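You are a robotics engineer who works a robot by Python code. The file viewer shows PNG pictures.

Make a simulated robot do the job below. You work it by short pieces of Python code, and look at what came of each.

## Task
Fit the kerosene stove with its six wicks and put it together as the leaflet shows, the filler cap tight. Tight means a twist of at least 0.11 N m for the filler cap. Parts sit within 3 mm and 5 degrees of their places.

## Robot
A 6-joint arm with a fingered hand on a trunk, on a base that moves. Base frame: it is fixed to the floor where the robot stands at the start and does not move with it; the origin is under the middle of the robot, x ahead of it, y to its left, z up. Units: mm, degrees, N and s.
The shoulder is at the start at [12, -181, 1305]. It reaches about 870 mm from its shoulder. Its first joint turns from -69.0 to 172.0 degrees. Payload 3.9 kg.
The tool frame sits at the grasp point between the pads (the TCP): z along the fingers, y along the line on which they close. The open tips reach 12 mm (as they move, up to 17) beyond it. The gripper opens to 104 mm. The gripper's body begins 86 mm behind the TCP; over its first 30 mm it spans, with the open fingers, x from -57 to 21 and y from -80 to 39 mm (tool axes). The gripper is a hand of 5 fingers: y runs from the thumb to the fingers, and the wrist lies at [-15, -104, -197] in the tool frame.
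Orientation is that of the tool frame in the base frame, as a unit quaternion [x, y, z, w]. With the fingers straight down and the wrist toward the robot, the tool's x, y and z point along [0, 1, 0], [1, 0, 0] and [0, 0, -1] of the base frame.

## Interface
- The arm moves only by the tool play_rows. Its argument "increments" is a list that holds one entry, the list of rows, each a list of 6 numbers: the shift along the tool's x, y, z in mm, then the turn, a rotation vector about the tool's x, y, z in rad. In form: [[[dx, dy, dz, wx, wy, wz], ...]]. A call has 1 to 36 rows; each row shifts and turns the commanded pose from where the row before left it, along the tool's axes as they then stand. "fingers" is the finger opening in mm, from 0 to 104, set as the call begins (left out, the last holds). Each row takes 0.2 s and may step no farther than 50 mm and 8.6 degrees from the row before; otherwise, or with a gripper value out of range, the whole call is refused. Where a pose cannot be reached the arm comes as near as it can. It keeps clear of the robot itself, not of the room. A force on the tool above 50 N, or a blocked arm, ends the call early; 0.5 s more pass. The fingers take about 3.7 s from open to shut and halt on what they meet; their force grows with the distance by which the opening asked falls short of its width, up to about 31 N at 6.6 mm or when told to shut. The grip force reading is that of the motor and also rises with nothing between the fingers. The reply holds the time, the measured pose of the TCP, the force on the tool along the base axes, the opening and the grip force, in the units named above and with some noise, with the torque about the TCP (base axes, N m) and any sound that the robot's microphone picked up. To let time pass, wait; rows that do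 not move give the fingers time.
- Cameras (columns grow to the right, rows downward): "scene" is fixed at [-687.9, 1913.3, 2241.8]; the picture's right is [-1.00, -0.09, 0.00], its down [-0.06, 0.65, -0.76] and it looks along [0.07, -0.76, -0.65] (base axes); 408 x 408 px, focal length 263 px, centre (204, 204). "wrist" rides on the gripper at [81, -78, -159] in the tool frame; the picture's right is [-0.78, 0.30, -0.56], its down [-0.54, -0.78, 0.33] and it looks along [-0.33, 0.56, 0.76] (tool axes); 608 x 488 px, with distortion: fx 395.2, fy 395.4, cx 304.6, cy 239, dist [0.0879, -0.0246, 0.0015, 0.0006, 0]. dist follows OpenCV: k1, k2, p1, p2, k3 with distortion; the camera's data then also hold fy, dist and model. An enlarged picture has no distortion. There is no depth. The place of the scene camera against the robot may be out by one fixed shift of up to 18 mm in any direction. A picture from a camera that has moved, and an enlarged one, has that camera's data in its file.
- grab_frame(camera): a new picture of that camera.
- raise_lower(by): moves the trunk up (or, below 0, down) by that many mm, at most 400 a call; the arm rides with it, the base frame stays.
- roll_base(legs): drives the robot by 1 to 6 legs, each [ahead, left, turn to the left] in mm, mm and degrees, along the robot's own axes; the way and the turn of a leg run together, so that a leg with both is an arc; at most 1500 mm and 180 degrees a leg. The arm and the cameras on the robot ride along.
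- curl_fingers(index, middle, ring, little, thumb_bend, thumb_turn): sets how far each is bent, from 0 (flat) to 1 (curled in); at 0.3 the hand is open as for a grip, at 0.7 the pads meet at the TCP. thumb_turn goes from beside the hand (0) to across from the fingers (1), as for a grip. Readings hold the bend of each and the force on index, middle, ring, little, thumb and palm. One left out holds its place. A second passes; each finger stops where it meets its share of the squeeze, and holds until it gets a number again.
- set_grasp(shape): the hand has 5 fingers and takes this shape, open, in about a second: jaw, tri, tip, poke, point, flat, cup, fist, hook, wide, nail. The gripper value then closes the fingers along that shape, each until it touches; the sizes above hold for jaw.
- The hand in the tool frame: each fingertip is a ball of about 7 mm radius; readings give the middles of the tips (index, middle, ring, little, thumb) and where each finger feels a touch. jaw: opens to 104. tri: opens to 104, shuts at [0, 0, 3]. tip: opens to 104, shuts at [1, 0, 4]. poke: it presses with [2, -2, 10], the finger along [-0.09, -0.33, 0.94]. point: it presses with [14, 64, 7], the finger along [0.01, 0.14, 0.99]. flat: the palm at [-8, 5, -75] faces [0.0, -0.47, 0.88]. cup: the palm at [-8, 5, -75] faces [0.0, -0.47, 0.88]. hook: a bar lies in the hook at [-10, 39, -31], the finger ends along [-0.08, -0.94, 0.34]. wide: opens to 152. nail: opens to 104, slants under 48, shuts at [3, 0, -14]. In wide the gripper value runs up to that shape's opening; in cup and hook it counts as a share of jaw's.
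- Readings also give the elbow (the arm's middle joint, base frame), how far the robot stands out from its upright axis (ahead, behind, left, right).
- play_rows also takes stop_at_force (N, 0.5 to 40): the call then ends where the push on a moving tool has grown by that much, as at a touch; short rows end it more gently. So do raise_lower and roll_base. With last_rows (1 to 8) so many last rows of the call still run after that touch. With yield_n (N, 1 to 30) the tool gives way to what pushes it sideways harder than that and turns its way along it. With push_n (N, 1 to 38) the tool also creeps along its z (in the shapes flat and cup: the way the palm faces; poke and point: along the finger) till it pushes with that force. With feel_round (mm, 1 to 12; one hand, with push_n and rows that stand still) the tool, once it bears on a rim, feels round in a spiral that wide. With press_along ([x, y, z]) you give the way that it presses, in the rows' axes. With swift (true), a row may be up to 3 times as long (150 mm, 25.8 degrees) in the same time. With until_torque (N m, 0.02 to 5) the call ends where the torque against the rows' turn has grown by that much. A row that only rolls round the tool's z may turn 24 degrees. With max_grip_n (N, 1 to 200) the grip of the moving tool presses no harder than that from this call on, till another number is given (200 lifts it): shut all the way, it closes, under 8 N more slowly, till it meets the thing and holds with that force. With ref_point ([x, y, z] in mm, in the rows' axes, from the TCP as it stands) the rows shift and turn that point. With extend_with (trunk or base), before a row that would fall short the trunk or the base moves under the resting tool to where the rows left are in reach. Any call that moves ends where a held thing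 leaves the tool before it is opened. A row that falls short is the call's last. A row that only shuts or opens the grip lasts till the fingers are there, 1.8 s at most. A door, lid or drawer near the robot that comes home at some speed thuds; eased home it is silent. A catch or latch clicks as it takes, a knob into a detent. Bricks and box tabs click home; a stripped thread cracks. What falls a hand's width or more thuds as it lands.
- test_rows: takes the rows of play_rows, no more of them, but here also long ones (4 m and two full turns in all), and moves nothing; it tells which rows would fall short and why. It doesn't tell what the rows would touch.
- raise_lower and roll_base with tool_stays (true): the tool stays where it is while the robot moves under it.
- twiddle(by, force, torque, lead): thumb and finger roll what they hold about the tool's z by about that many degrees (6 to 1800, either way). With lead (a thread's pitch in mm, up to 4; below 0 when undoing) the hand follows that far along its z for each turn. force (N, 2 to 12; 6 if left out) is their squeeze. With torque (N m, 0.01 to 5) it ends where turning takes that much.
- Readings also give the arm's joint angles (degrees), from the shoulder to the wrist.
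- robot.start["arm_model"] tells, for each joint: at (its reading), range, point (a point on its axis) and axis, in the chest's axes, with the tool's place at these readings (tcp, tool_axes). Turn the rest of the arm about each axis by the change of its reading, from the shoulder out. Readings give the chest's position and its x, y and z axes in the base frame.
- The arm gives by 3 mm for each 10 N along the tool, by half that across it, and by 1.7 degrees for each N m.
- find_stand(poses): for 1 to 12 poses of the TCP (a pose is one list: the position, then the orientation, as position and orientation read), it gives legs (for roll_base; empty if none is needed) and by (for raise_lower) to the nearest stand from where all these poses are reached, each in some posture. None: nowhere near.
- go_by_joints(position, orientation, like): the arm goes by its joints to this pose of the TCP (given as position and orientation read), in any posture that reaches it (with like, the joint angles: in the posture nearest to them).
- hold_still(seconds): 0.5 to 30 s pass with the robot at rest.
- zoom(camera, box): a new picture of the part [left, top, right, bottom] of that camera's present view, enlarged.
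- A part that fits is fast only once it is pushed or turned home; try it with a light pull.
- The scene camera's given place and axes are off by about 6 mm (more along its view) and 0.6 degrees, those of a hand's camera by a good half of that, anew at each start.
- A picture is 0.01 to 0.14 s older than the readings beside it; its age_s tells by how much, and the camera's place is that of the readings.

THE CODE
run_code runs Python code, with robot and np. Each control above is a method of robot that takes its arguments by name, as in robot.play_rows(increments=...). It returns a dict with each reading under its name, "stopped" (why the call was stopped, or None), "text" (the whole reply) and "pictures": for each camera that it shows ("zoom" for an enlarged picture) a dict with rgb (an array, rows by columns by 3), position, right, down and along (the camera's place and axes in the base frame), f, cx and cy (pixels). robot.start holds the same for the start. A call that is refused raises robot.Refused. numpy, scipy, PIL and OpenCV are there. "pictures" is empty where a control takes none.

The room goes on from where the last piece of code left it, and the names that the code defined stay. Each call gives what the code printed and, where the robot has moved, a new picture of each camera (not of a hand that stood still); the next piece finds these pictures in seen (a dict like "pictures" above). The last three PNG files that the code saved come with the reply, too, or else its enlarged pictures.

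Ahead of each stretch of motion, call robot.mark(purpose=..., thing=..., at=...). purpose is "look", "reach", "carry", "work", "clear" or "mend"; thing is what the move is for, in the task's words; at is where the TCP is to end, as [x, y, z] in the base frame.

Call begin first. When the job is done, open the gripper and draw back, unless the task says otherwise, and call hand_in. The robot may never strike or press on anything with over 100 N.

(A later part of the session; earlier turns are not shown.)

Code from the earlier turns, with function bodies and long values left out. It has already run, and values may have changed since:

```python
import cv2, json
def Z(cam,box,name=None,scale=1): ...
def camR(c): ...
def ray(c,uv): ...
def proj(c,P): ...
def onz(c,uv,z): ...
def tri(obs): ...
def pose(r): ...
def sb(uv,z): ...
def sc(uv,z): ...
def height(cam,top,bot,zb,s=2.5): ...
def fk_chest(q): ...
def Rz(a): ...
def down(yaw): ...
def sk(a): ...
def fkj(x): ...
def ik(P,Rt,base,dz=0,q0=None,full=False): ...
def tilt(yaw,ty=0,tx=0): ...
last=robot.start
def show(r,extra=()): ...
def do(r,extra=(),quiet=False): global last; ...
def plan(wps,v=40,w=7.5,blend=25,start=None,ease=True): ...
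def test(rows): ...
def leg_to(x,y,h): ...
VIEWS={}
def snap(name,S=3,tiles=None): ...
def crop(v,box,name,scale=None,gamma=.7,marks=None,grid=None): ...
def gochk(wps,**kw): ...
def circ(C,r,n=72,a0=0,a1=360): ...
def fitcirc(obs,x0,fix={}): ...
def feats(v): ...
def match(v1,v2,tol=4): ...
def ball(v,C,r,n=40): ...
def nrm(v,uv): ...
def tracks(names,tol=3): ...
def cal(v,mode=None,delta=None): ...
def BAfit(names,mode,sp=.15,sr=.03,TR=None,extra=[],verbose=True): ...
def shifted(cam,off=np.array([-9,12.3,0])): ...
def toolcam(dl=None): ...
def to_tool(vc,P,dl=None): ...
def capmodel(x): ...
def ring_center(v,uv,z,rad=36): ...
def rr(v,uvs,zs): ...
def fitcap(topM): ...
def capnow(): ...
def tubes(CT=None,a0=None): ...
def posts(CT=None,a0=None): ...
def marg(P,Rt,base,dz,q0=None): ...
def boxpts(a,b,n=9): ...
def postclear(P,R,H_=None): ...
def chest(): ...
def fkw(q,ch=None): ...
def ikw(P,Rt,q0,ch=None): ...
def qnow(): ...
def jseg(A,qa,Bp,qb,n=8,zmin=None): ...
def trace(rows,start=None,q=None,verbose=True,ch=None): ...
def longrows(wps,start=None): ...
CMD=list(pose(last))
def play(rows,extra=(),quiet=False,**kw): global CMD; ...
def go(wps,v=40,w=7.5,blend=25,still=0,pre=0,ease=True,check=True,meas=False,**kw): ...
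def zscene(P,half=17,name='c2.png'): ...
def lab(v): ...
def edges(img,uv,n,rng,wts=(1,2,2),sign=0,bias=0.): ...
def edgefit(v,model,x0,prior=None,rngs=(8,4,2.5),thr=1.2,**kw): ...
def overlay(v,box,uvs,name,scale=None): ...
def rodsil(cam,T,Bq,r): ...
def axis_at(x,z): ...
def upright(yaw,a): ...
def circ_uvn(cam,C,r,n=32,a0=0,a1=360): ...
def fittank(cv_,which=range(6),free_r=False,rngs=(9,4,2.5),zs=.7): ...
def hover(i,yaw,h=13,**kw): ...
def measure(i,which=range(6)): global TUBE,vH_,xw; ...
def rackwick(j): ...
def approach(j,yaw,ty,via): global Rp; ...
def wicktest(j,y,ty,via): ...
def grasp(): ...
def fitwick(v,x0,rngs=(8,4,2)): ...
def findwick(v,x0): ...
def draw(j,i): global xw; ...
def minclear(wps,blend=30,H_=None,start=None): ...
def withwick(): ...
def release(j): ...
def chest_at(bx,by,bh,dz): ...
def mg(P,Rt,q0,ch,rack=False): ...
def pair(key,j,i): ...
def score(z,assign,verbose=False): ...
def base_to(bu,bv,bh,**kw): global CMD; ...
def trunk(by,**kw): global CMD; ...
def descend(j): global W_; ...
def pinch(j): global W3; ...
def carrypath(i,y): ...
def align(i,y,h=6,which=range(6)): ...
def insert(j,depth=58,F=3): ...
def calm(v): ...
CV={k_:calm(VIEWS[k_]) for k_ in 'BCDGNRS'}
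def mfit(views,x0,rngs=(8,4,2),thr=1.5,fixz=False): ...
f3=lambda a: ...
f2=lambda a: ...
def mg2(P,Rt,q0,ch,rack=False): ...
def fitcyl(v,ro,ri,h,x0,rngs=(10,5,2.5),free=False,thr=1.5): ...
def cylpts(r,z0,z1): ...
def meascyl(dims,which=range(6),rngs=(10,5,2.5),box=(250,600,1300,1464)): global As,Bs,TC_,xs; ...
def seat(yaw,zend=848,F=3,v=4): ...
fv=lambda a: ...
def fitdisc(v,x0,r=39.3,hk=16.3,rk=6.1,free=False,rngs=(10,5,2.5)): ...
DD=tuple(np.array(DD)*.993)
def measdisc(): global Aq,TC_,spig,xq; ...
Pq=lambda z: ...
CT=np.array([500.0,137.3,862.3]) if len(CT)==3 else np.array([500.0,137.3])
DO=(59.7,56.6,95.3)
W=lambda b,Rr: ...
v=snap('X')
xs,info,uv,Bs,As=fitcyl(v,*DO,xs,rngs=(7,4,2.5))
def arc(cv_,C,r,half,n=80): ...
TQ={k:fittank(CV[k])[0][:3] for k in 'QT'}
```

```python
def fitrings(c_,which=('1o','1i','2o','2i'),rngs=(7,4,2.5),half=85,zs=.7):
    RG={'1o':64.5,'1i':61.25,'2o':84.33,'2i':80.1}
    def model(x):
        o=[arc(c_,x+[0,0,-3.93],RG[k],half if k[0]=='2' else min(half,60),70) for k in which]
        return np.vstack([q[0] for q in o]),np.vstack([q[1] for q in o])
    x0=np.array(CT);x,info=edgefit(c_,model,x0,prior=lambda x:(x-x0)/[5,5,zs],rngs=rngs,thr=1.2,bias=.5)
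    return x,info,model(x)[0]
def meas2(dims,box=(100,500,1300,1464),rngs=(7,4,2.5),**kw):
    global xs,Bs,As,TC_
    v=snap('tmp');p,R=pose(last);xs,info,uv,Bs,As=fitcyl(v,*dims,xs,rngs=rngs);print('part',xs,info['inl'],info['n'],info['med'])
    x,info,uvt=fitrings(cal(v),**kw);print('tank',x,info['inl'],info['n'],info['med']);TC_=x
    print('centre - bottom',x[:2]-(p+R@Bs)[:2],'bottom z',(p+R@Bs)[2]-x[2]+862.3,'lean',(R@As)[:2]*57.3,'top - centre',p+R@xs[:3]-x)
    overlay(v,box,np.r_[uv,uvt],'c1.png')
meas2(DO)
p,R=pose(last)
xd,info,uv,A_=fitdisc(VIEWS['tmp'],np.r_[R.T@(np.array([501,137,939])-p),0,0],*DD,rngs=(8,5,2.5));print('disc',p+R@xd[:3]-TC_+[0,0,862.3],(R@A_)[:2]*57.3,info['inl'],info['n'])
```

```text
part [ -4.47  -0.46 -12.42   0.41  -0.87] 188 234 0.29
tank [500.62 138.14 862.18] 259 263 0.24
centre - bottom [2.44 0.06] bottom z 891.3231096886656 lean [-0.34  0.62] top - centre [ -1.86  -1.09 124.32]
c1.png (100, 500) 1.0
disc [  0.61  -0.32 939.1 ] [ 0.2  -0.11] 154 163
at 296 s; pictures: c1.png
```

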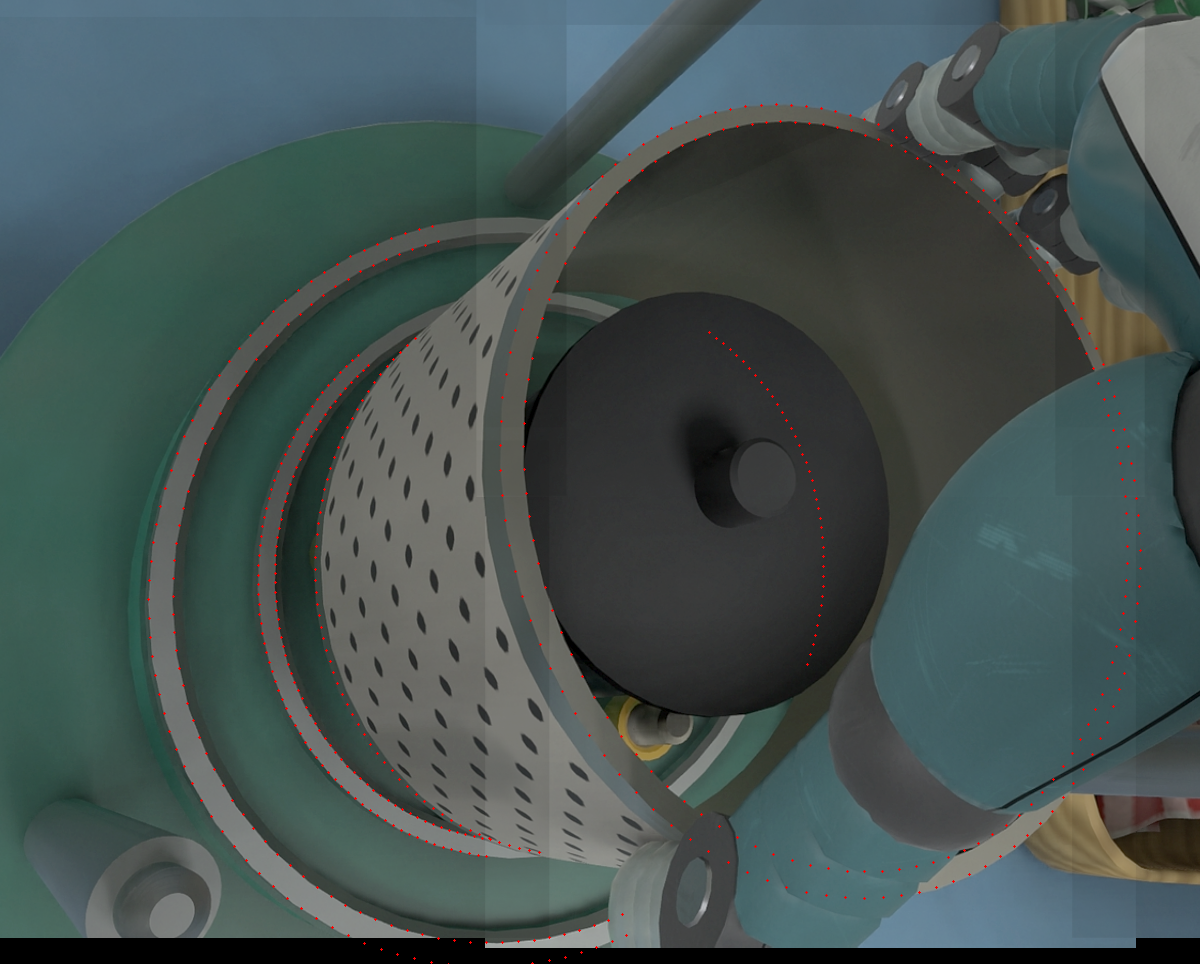

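```python
def fitcyl2(v,ro,ri,h,x0,rngs=(4,3,2),thr=1.2,vis=None,free=False,far=False,lim_=None):
    tc=toolcam()
    def geo(x):
        a=np.array([np.tan(np.radians(x[3])),np.tan(np.radians(x[4])),1]);a/=np.linalg.norm(a);T=x[:3]
        w=tc['position']-T;w-=a*(w@a);D=np.linalg.norm(w);w/=D;return T,a,w,np.cross(a,w),D
    def full(x):
        T,a,w,sd,D=geo(x);r1,r2,hh=(x[5:8] if free else (ro,ri,h));P=[];Tn=[]
        lim=lim_ or np.degrees(np.arccos(min(ro/D0,.95)))-8
        for C,r,a0,a1,n in ((T,r1,0,357,120),(T,r2,0,357,120),(T+hh*a,r1,-lim,lim,90))+(((T+hh*a,r2,180-45,180+45,40),) if far else ()):
            t=np.radians(np.linspace(a0,a1,n));nn=np.outer(np.cos(t),w)+np.outer(np.sin(t),sd);P.append(C+r*nn);Tn.append(np.cross(a,nn))
        P=np.vstack(P);uv=proj(tc,P);tn=proj(tc,P+.1*np.vstack(Tn))-uv;tn/=np.linalg.norm(tn,axis=1)[:,None];return uv,np.c_[tn[:,1],-tn[:,0]]
    x0=np.array(x0,float)[:5];D0=geo(x0)[4]
    if free:x0=np.r_[x0,ro,ri,h]
    u=full(x0)[0];ok=(u[:,1]<1435)&(u[:,0]>30)
    if vis is not None: ok&=np.array([cv2.pointPolygonTest(vis,(float(a),float(b)),False)<0 for a,b in u])
    model=lambda x:tuple(q[ok] for q in full(x))
    x,info=edgefit(v,model,x0,prior=lambda x:(x-x0)/([10,10,.05,1,1,2,2,3] if free else [5,5,5,3,3]),rngs=rngs,thr=thr,bias=.7)
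    T,a=geo(x)[:2];return x,info,model(x)[0],T+(x[7] if free else h)*a,a
HID=np.array([(955,560),(955,660),(1170,860),(1040,930),(970,1050),(960,1140),(810,1310),(715,1360),(715,1464),(1824,1464),(1824,560)],'f4')
def meas2(dims,box=(100,500,1300,1464),rngs=(4,3,2),**kw):
    global xs,Bs,As,TC_
    v=snap('tmp');p,R=pose(last);xs,info,uv,Bs,As=fitcyl2(v,*dims,xs,rngs=rngs,vis=HID);print('part',xs,info['inl'],info['n'],info['med'],info['sd'])
    x,info,uvt=fitrings(cal(v),**kw);print('tank',x,info['inl'],info['n'],info['med']);TC_=x
    print('centre - bottom',x[:2]-(p+R@Bs)[:2],'bottom z',(p+R@Bs)[2]-x[2]+862.3,'lean',(R@As)[:2]*57.3,'top - centre',p+R@xs[:3]-x+[0,0,862.3])
    overlay(v,box,np.r_[uv,uvt],'c1.png')
xs=np.array([-4.45,0.07,-11.96,-0.39,-0.28]);meas2(DO);meas2(DO)
```

```text
part [ -4.67  -0.   -11.71   0.13  -0.41] 162 175 0.31 [0.01 0.03 0.07 0.02 0.02]
tank [500.62 138.14 862.18] 260 263 0.25
centre - bottom [1.27 0.82] bottom z 890.6156949985003 lean [0.09 0.3 ] top - centre [ -1.42  -1.33 985.91]
c1.png (100, 500) 1.0
part [ -4.68   0.01 -11.69   0.14  -0.4 ] 166 175 0.28 [0.01 0.03 0.07 0.02 0.02]
tank [500.62 138.14 862.17] 259 263 0.25
centre - bottom [1.24 0.81] bottom z 890.607464601668 lean [0.1  0.31] top - centre [ -1.41  -1.33 985.91]
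c1.png (100, 500) 1.0
at 296 s; pictures: c1.png
```

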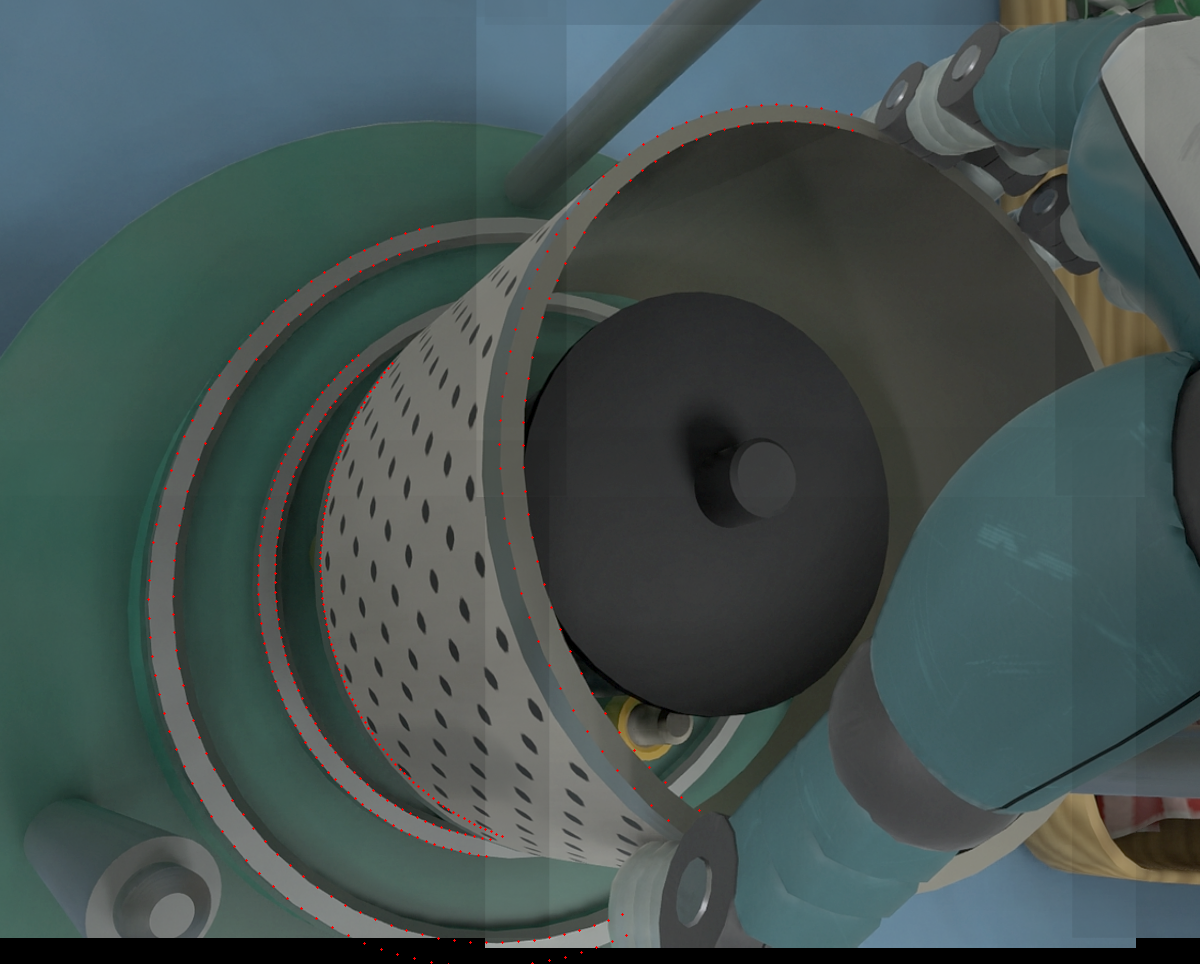

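```python
Rt=upright(-5,As);P=lambda z:np.r_[TC_[:2],z]-Rt@Bs
go([(P(882),Rt),(P(863),Rt)],v=5,blend=3,stop_at_force=3)
meas2(DO)
```

```text
t 298.4 p [502.2 142.6 946.2] ypr [-4.94 -0.5  -0.3 ] F [-0.3, 0.3, -1.0] T [0.04, -0.02, -0.03] gap 116.9 grip 10.5 ff [8.1, 2.3, 1.4, 0.1, 11.5, 0.0] stop None
    {'touch': [[6.4, 57.0, -10.8], [-10.0, 56.8, 1.1], [-24.6, 53.7, -1.7], None, [-1.4, -60.3, -11.5]], "joints allow a turn about the tool's z of": [100.0, -50.0]}
    meas-cmd [ 1.1  -0.17 -0.4 ] [-0.17 -0.08  0.06]
part [ -4.8   -0.03 -11.73  -0.03  -0.43] 163 176 0.29 [0.01 0.03 0.07 0.02 0.02]
tank [500.97 137.14 861.47] 242 244 0.24
centre - bottom [-0.77 -0.19] bottom z 863.4936470303578 lean [ 0.04 -0.34] top - centre [  0.7    0.76 958.79]
c1.png (100, 500) 1.0
at 298 s; pictures: scene, wrist, c1.png
```

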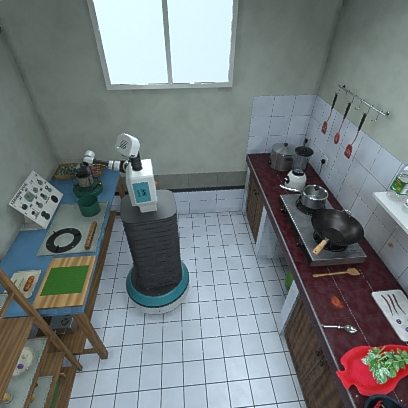

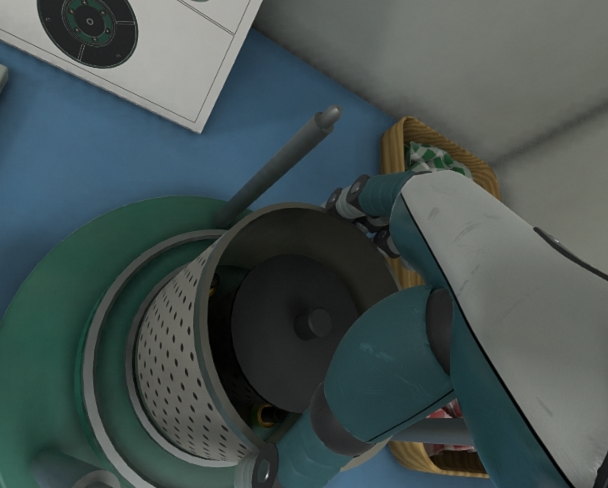

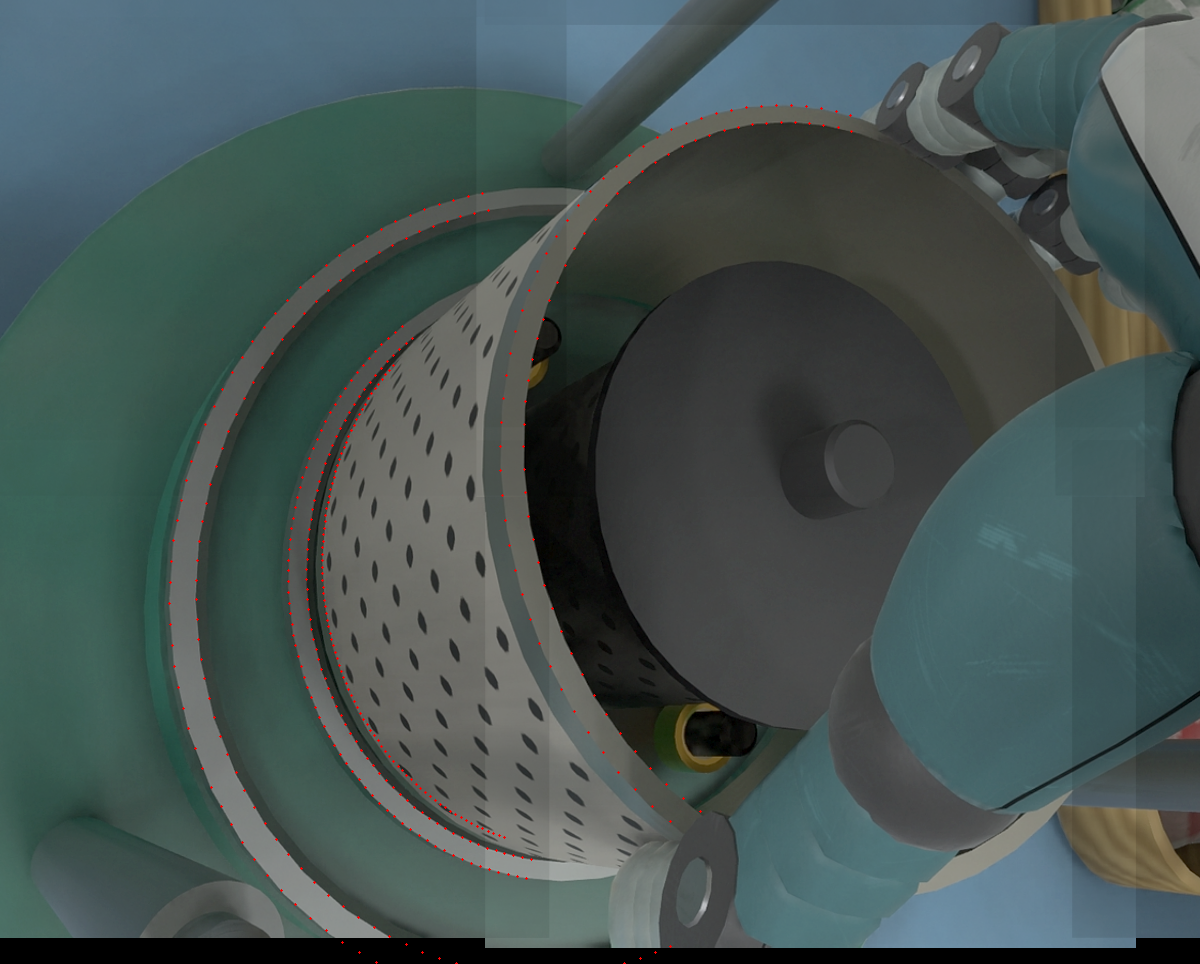

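```python
P=lambda z:np.r_[TC_[:2]+[.4,-.4],z]-Rt@Bs
go([(P(858.5),Rt),(P(847),Rt)],v=3,blend=2,stop_at_force=3)
meas2(DO)
```

```text
t 300.9 p [503.4 142.1 931.4] ypr [-4.94 -0.49 -0.14] F [-1.0, -1.2, 1.3] T [0.0, -0.09, 0.01] gap 117.5 grip 9.9 ff [7.2, 2.6, 2.0, 0.0, 10.7, 0.1] stop stopped in row 8: the force on the tool changed by as much as was asked; the commanded pose now lies on the row's line, as far along as the tool got
    {'touch': [[5.5, 55.4, -12.1], [-10.0, 56.9, 1.9], [-24.4, 54.1, 0.9], None, [-0.7, -61.0, -12.2]], "joints allow a turn about the tool's z of": [100.0, -40.0], 'stopped in row 8': "the force on the tool changed by as much as was asked; the commanded pose now lies on the row's line, as far along as the tool got"}
part [ -4.86  -0.43 -12.02  -0.23  -0.51] 171 180 0.27 [0.01 0.03 0.07 0.01 0.02]
tank [500.58 137.9  861.05] 240 240 0.25
centre - bottom [-1.78  1.19] bottom z 849.3759282520643 lean [-0.05 -0.37] top - centre [  1.87  -0.57 944.67]
c1.png (100, 500) 1.0
at 301 s; pictures: scene, wrist, c1.png
```

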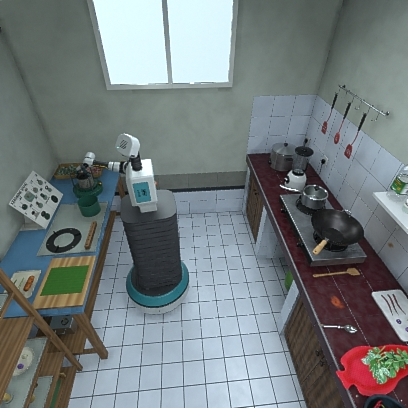

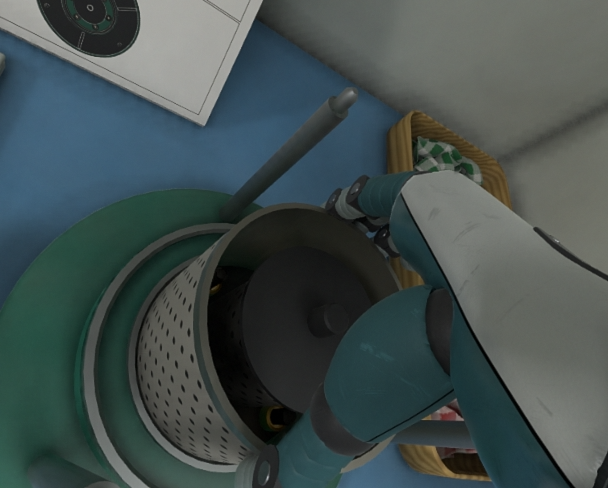

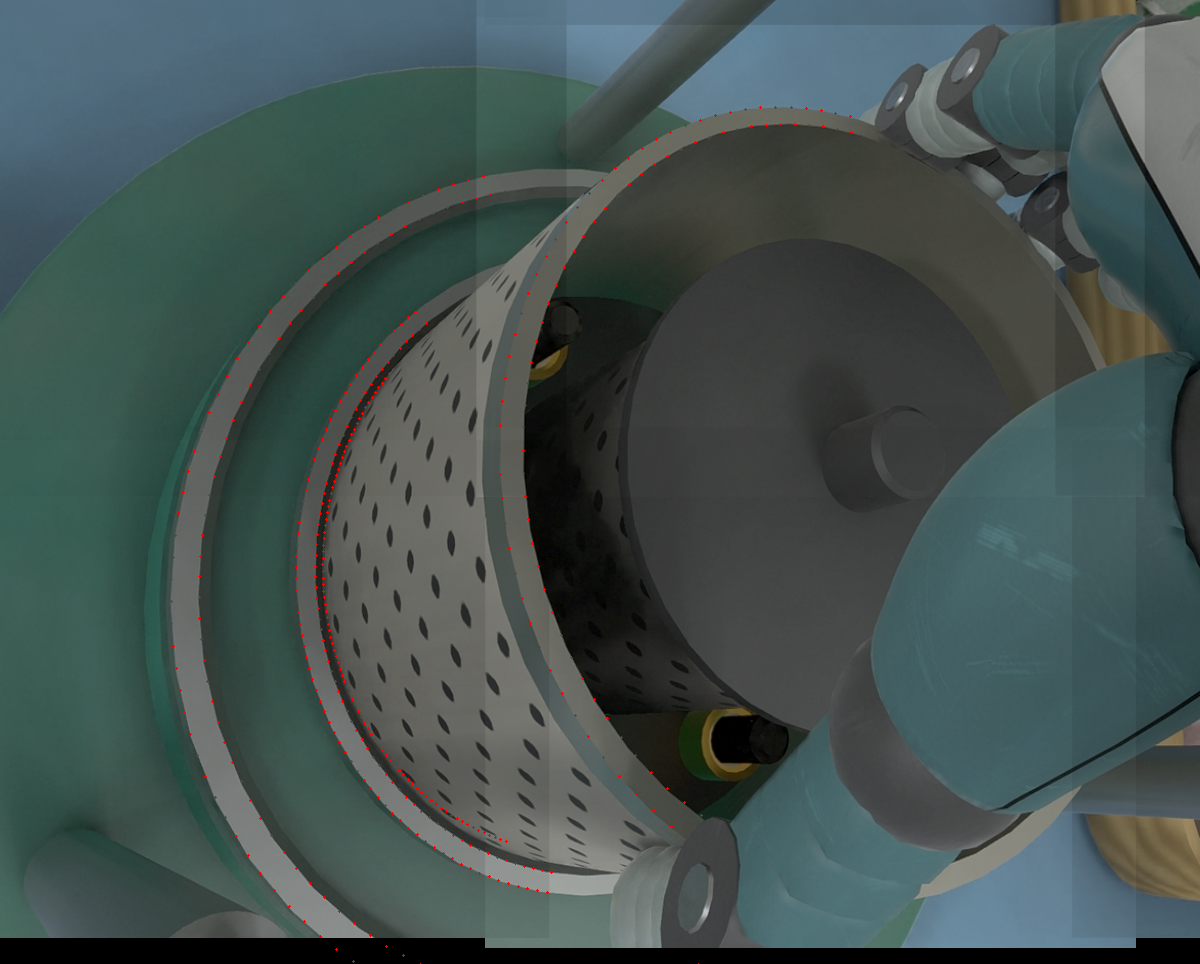

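```python
robot.mark(purpose='clear',thing='outer perforated sleeve',at=[503,142,1012])
play([[0.]*6]*2,fingers=132)
print(last['fingertips'])
meas2(DO)
```

```text
t 302.2 p [503.7 143.1 932.1] ypr [-4.78 -0.25 -0.23] F [-1.2, -0.4, -0.2] T [-0.01, -0.03, 0.02] gap 132.0 grip 0.0 ff [0.0, 0.1, 0.0, 0.0, 0.1, 0.1] stop None
    {'mean force': [0.33, -0.32, 0.19], "joints allow a turn about the tool's z of": [100.0, -40.0]}
    meas-cmd [0.3 1.  0.7] [-0.07  0.25  0.16]
[[5.5, 71.5, -6.4], [-10.9, 73.0, -4.8], [-27.4, 72.8, -9.5], [-42.8, 68.4, -27.7], [0.1, -72.9, -7.0]]
part [ -5.6   -0.98 -12.41   0.46  -0.33] 162 182 0.28 [0.01 0.03 0.06 0.02 0.02]
tank [501.27 137.97 862.  ] 240 241 0.23
centre - bottom [-0.84 -0.08] bottom z 849.5236939350976 lean [-0.06  0.24] top - centre [  0.94  -0.31 944.82]
c1.png (100, 500) 1.0
at 302 s; pictures: scene, wrist, c1.png
```

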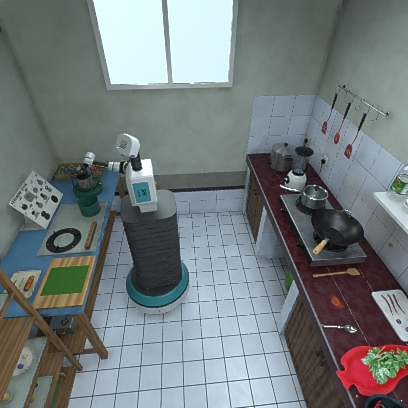

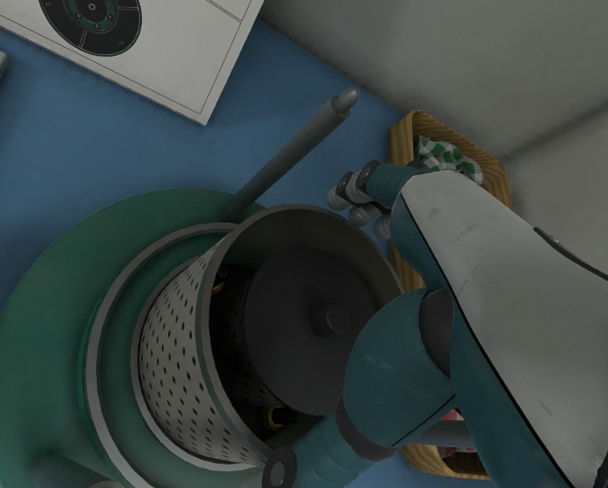

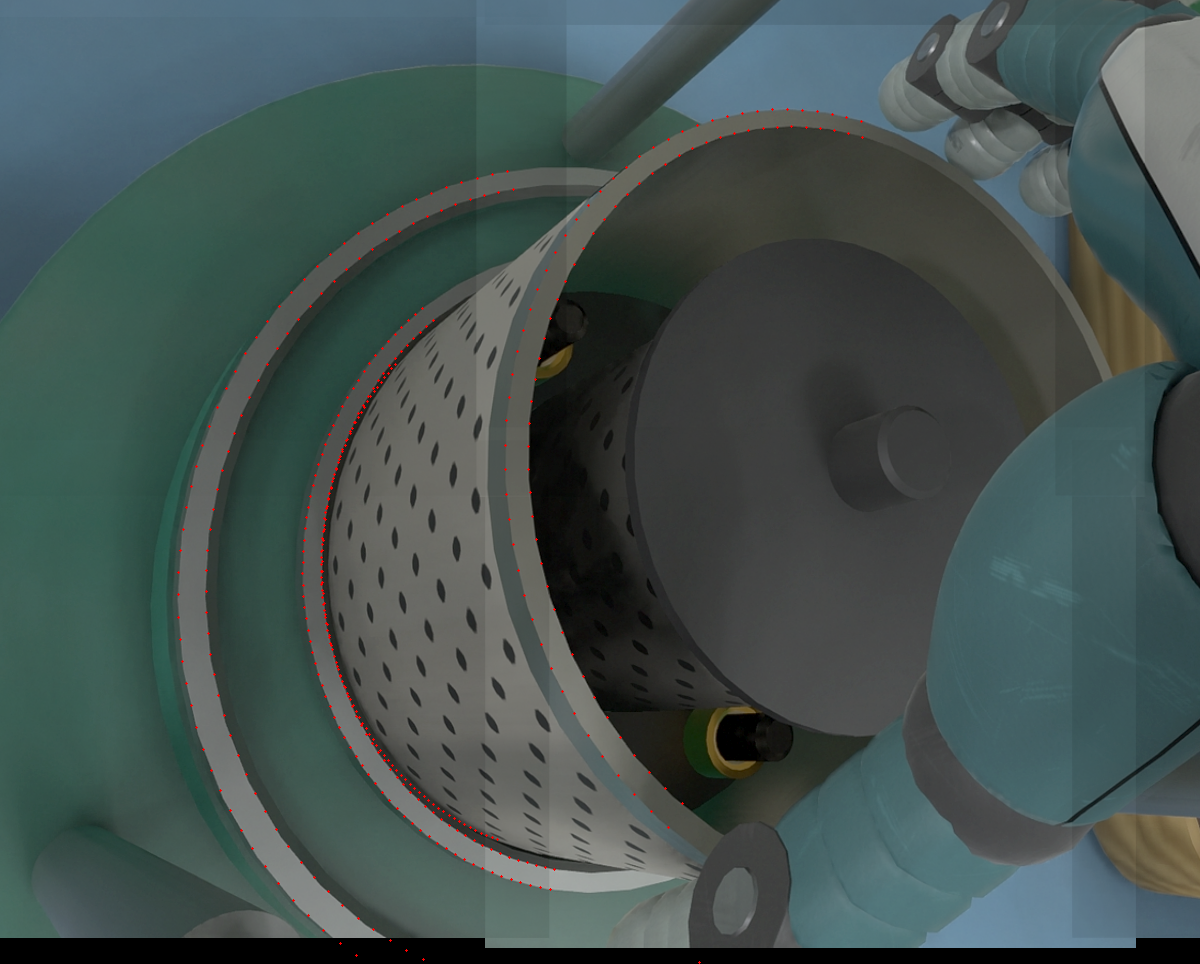

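```python
CT=np.array([500.6,137.7,862.3])
CS=np.array([368.2,399,894.])
p,R=pose(last)
for yw,yp in ((25,20),(35,25),(45,28)):
    Rc=tilt(yw,5);Pg=CS+[0,0,-8]-down(yw)@np.array([-10,0,0])
    w1=[(np.r_[p[:2],1008],None),(np.r_[410,325,1005],tilt(yw-8,4)),(Pg+[0,0,70],Rc),(Pg+[0,0,35],Rc)]
    print(yw,minclear(w1),test(plan(w1,start=tuple(CMD),blend=30))[:22])
    Pp=np.r_[CT[:2],0]-down(yp)@np.array([-10,0,0])
    w2=[(Pg+[0,0,90],Rc),(np.r_[400,345,1098],Rc),(Pp+[0,0,1098],tilt(yp,5)),(Pp+[0,0,946],tilt(yp,5))]
    print('   ',minclear(w2,start=(Pg,Rc)),test(longrows(w1+[(Pg,Rc)]+w2))[:200])
```

```text
25 (np.float64(20.2), np.float64(0.52), np.float64(0.1)) every row is in reach

Traceback (most recent call last):
  File "code130", line 10, in <module>
    print('   ',minclear(w2,start=(Pg,Rc)),test(longrows(w1+[(Pg,Rc)]+w2))[:200])
                                                ~~~~~~~~^^^^^^^^^^^^^^^^^
  File "code49", line 6, in longrows
    rows.append([float(x) for x in np.r_[R.T@(np.array(P)-p),Rot.from_matrix(R.T@Rn).as_rotvec()]]);p,R=np.array(P,float),Rn
                                                                             ~~~^~~
ValueError: matmul: Input operand 1 does not have enough dimensions (has 0, gufunc core with signature (n?,k),(k,m?)->(n?,m?) requires 1)
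at 302 s; pictures: scene, wrist
```

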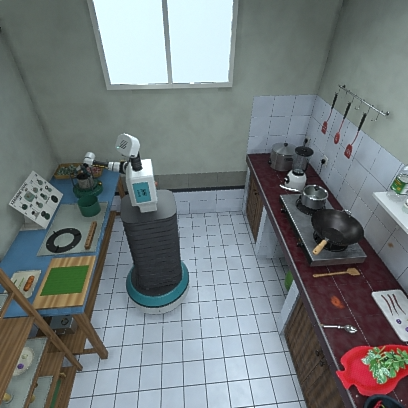

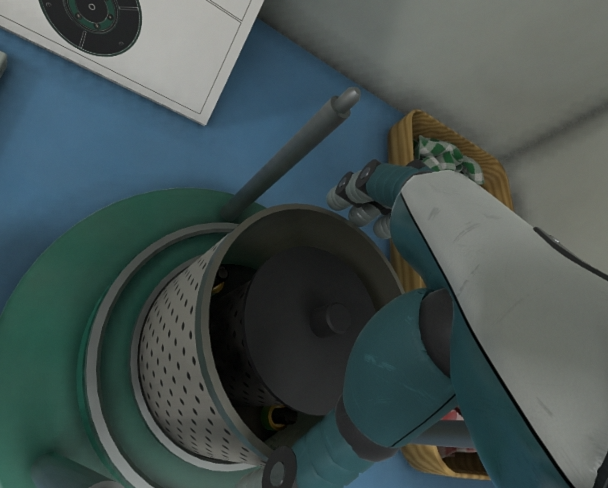

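```python
for yw,yp in ((25,20),(35,25),(45,28)):
    Rc=tilt(yw,5);Pg=CS+[0,0,-8]-down(yw)@np.array([-10,0,0])
    w1=[(np.r_[p[:2],1008],R),(np.r_[410,325,1005],tilt(yw-8,4)),(Pg+[0,0,70],Rc),(Pg+[0,0,35],Rc)]
    print(yw,minclear(w1),test(plan(w1,start=tuple(CMD),blend=30))[:22])
    Pp=np.r_[CT[:2],0]-down(yp)@np.array([-10,0,0])
    w2=[(Pg+[0,0,90],Rc),(np.r_[400,345,1098],Rc),(Pp+[0,0,1098],tilt(yp,5)),(Pp+[0,0,946],tilt(yp,5))]
    print('   ',minclear(w2,start=(Pg,Rc)),test(longrows(w1+[(Pg,Rc)]+w2))[:100])
    if yw==35: trace(plan(w2,start=(Pg,Rc),v=50),start=(Pg,Rc))
```

```text
25 (np.float64(20.3), np.float64(0.52), np.float64(0.0)) every row is in reach

    (np.float64(47.7), np.float64(0.34), np.float64(0.0)) every row is in reach
fingertips at the last pose, as now bent (base frame): [[562.0, 176.0, 953.0],
35 (np.float64(20.1), np.float64(0.54), np.float64(0.0)) every row is in reach

    (np.float64(50.2), np.float64(0.46), np.float64(0.0)) every row is in reach
fingertips at the last pose, as now bent (base frame): [[558.0, 181.0, 953.0],
[362. 407. 908.] [35.  0.  5.] [  2.  42. 117.  48. -74.   4.] 0.0 1.05 134
[362. 407. 953.] [35.  0.  5.] [  4.  48. 121.  53. -76.  10.] 0.0 0.85 141
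[370. 395. 999.] [35.  0.  5.] [  7.  57. 123.  61. -75.  14.] 0.0 0.66 135
[ 383.  374. 1041.] [35.  0.  5.] [ 11.  66. 120.  70. -73.  14.] 0.0 0.5 134
[ 396.  352. 1083.] [35.  0.  5.] [ 17.  70. 116.  77. -76.  11.] 0.0 0.46 148
[ 414.  315. 1098.] [34.  0.  5.] [ 21.  72. 109.  81. -77.   6.] 0.0 0.47 137
[ 436.  271. 1098.] [31.  0.  5.] [ 24.  71. 100.  81. -79.  -0.] 0.0 0.53 113
[ 458.  227. 1098.] [29.  0.  5.] [ 31.  67.  89.  77. -84.  -8.] 0.0 0.65 107
[ 479.  182. 1098.] [27.  0.  5.] [ 41.  62.  76.  70. -89. -17.] 0.0 0.72 113
[ 495.  149. 1086.] [25.  0.  5.] [ 50.  58.  63.  64. -90. -25.] 0.0 0.67 115
[ 496.  147. 1039.] [25.  0.  5.] [ 43.  58.  62.  66. -84. -27.] 0.0 0.68 80
[496. 147. 992.] [25.  0.  5.] [ 39.  56.  61.  67. -79. -30.] 0.0 0.7 61
[496. 147. 961.] [25.  0.  5.] [ 37.  55.  58.  67. -76. -32.] 0.0 0.69 51
[496. 147. 946.] [25.  0.  5.] [ 37.  54.  56.  67. -74. -33.] 0.0 0.68 50
45 (np.float64(20.6), np.float64(0.6), np.float64(0.0)) every row is in reach

    (np.float64(51.1), np.float64(0.59), np.float64(0.0)) every row is in reach
fingertips at the last pose, as now bent (base frame): [[556.0, 184.0, 953.0],
at 302 s; pictures: scene, wrist
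```

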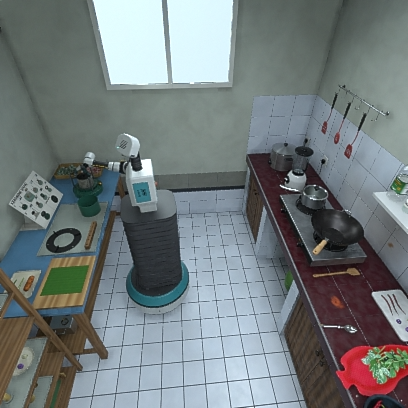

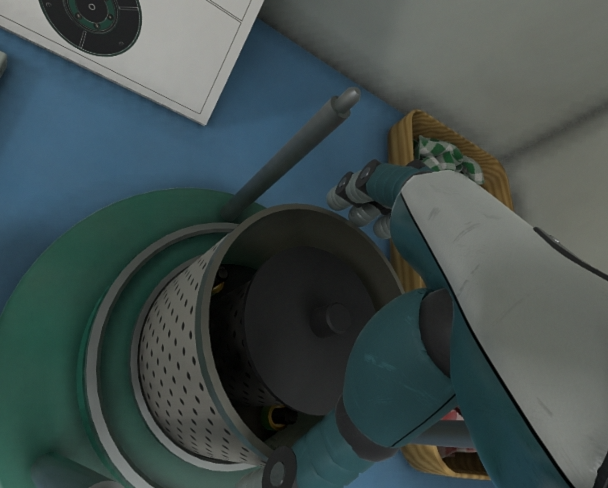

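```python
yw=40;Rc=tilt(yw,5);Pg=CS+[0,0,-8]-down(yw)@np.array([-10,0,0])
go([(np.r_[p[:2],1008],None)],v=35)
vY=snap('Y');CV['Y']=cal(vY)
robot.mark(purpose='reach',thing='green casing',at=[float(a) for a in Pg])
go([(np.r_[410,325,1005],tilt(yw-8,4)),(Pg+[0,0,65],Rc),(Pg+[0,0,30],Rc)],blend=30,fingers=106)
print(last['fingertips'])
p,R=pose(last);v=snap('Z');CV['Z']=cal(v)
overlay(v,(0,400,1400,1464),proj(CV['Z'],np.r_[circ(CS,78.3),circ(CS,75.3),circ(np.r_[CS[:2],788],78.3)]),'c1.png')
```

```text
t 303.9 p [ 501.7  144.1 1010.2] ypr [-4.78 -0.25 -0.23] F [0.2, 0.6, 0.2] T [-0.02, 0.02, 0.03] gap 132.0 grip 0.0 ff [0.0, 0.0, 0.0, 0.0, 0.0, 0.0] stop None
    {"joints allow a turn about the tool's z of": [100.0, -50.0]}
    meas-cmd [-2.   1.   2.2] [-0.07  0.25  0.16]
t 307.2 p [360.2 407.4 917. ] ypr [40.15  0.01  5.18] F [0.6, 0.4, 0.4] T [0.01, 0.03, 0.01] gap 104.7 grip 0.1 ff [0.0, 0.0, 0.1, 0.0, 0.0, 0.0] stop None
    {"joints allow a turn about the tool's z of": [110.0, -70.0]}
    meas-cmd [-1.57  0.74  1.  ] [0.13 0.12 0.15]
[[6.1, 55.3, 4.0], [-10.8, 59.8, 2.5], [-27.8, 59.1, -0.3], [-43.8, 57.5, -20.2], [0.3, -60.1, 1.1]]
c1.png (0, 400) 0.857
at 307 s; pictures: scene, wrist, c1.png
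```

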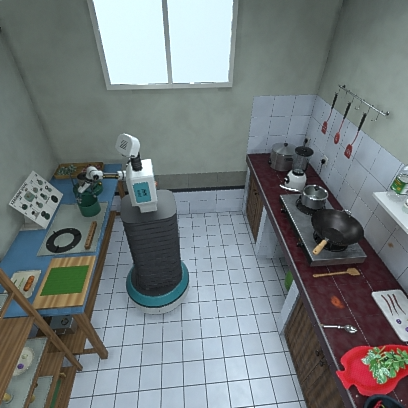

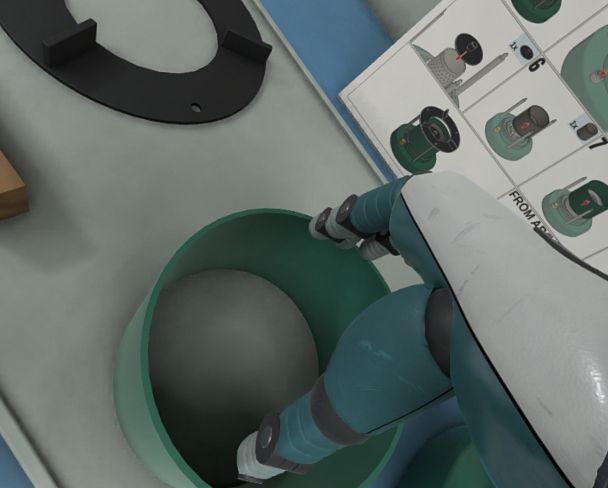

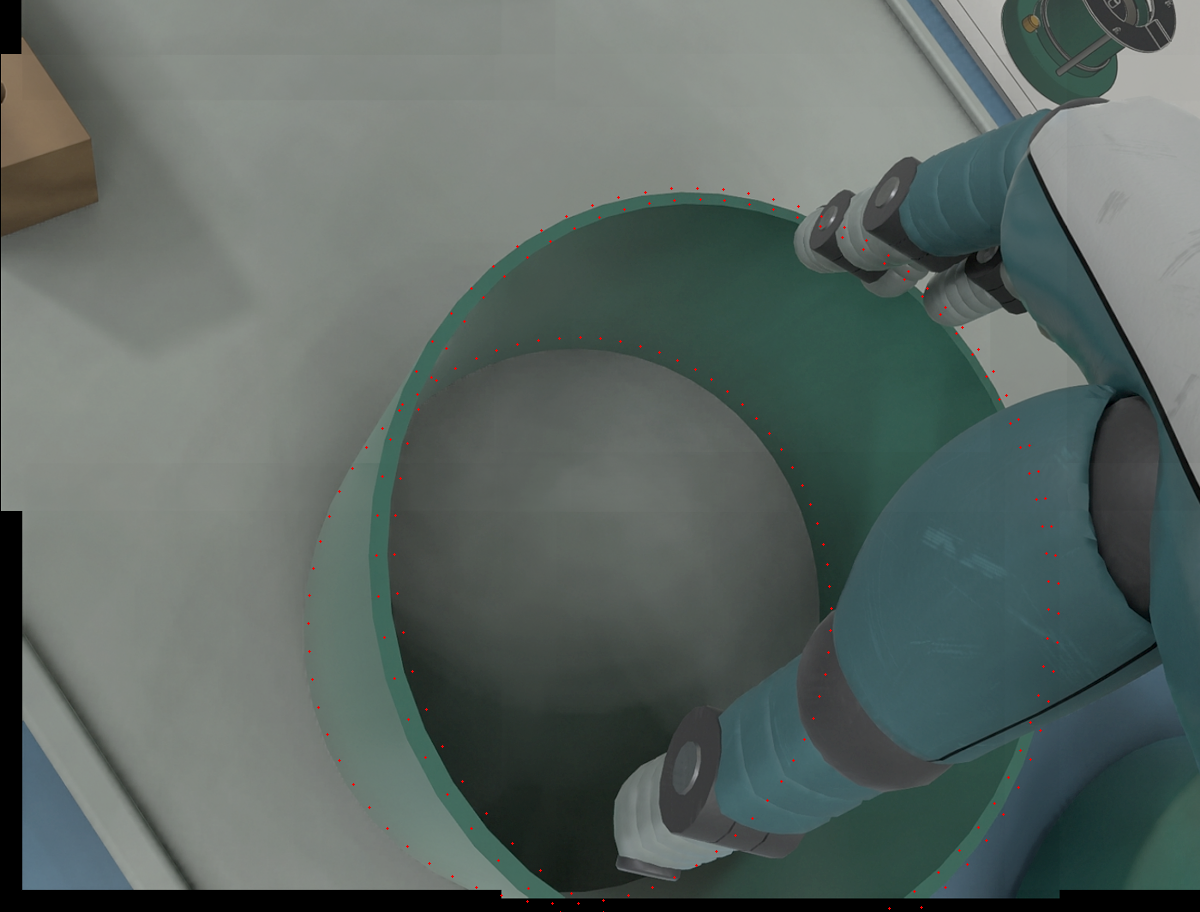

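```python
HID=np.array([(915,620),(915,720),(1130,800),(1130,890),(1030,960),(960,1110),(770,1260),(700,1340),(710,1430),(940,1420),(1215,1245),(1824,1245),(1824,860),(1150,860),(1150,620)],'f4')
a=R.T@np.array([0,0,-1.]);x0=np.r_[R.T@(CS+[-1,0,0]-p),np.degrees(np.arctan(a[:2]/a[2]))]
x,info,uv,B,A=fitcyl2(v,78.3,75.3,106,x0,rngs=(7,5,3,2),vis=HID,free=True,far=True,lim_=45);print(x,info['inl'],info['n'],info['med'],p+R@x[:3],p+R@B,R@A*57.3)
cz=CV['Z']['position'];k=(cz[2]-788)/(cz[2]-(p+R@B)[2]);print(k,x[5:]*k,cz+k*(p+R@x[:3]-cz))
overlay(v,(250,500,1400,1464),uv,'c1.png')
```

```text
[-12.45  -0.74  21.92  -5.19  -0.01  77.67  74.64 104.6 ] 245 245 0.24 [366.35 398.96 894.05] [366.34 398.94 789.45] [ -0.    -0.01 -57.3 ]
1.004916739444685 [ 78.06  75.01 105.11] [366.88 398.9  893.11]
c1.png (250, 500) 1.037
at 307 s; pictures: c1.png
```

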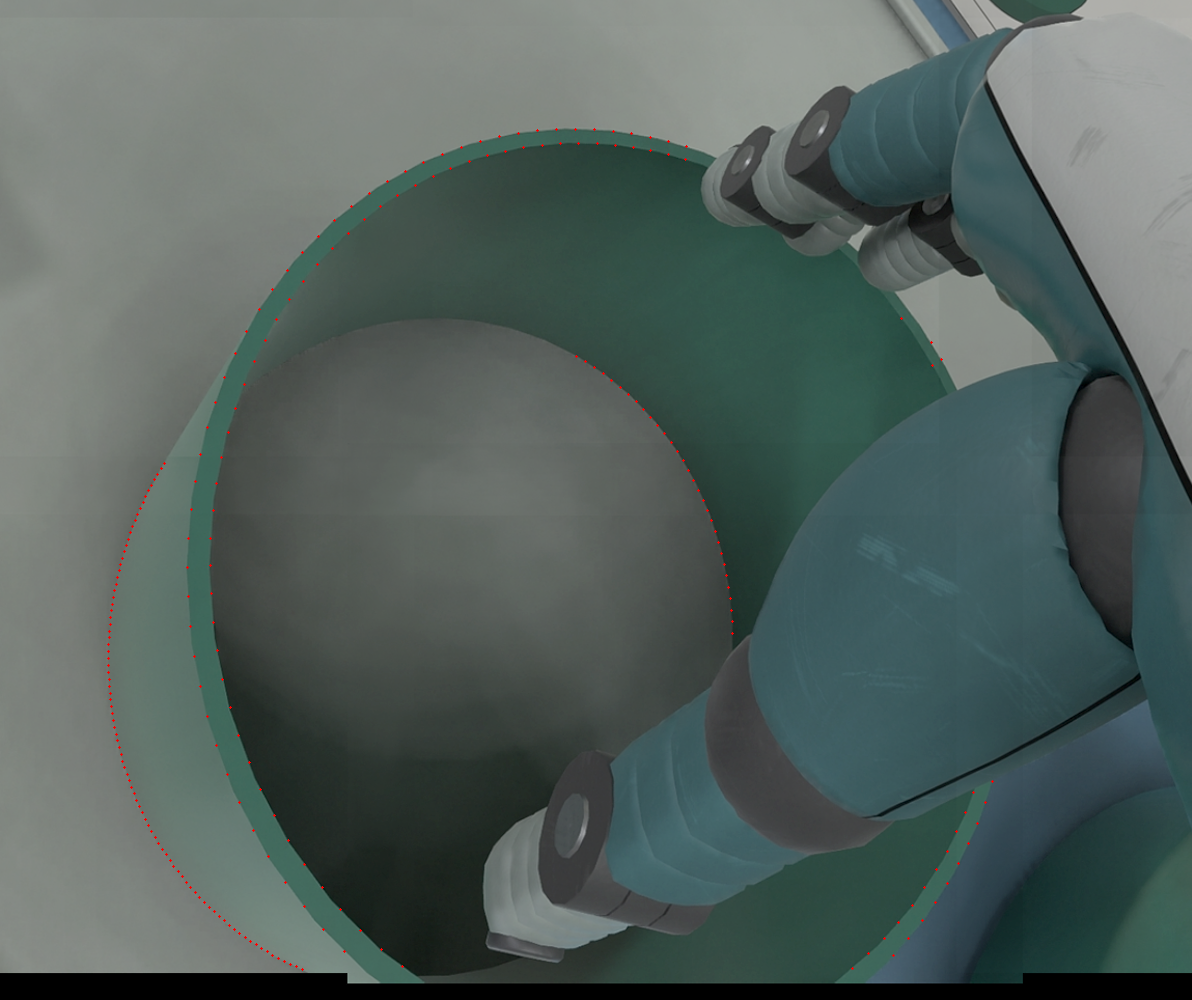

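```python
DC=(78.,75.,105.);CS=np.array([366.8,398.9,893.2])
Pg=CS+[0,0,-8.5]-down(yw)@np.array([-10,0,0])
go([(Pg,Rc)],v=10)
def cyl_now(C=None,rngs=(5,3,2),**kw):
    global xs,Bs,As
    p,R=pose(last);v=snap('tmp')
    if C is not None:
        a=R.T@np.array([0,0,-1.]);xs=np.r_[R.T@(C-p),np.degrees(np.arctan(a[:2]/a[2]))]
    xs,info,uv,Bs,As=fitcyl2(v,*DC,xs,rngs=rngs,vis=HID,far=True,lim_=40)
    print(xs,info['inl'],info['n'],info['med'],'top',p+R@xs[:3],'lean',(R@As)[:2]*57.3)
    ft=np.array(last['fingertips'])-xs[:3];d=ft@As;print('tip depth',d,'r',np.linalg.norm(ft-np.outer(d,As),axis=1))
    overlay(v,(200,450,1400,1464),uv,'c1.png')
cyl_now(CS,rngs=(8,5,3,2))
```

```text
t 308.4 p [360.1 406.4 885.1] ypr [40.16  0.05  5.28] F [-0.4, 0.0, -0.5] T [-0.02, 0.02, 0.01] gap 104.7 grip 0.0 ff [0.1, 0.1, 0.0, 0.1, 0.0, 0.0] stop None
    {"joints allow a turn about the tool's z of": [120.0, -70.0]}
    meas-cmd [-0.27 -0.16  0.4 ] [0.18 0.22 0.16]
[-9.87  1.05 -8.83 -5.2   0.03] 243 248 0.25 top [367.77 398.95 892.98] lean [-0.07  0.05]
tip depth [11.36 11.4  10.15 -8.22  8.93] r [56.86 58.74 60.51 66.33 62.14]
c1.png (200, 450) 0.986
at 308 s; pictures: scene, wrist, c1.png
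```

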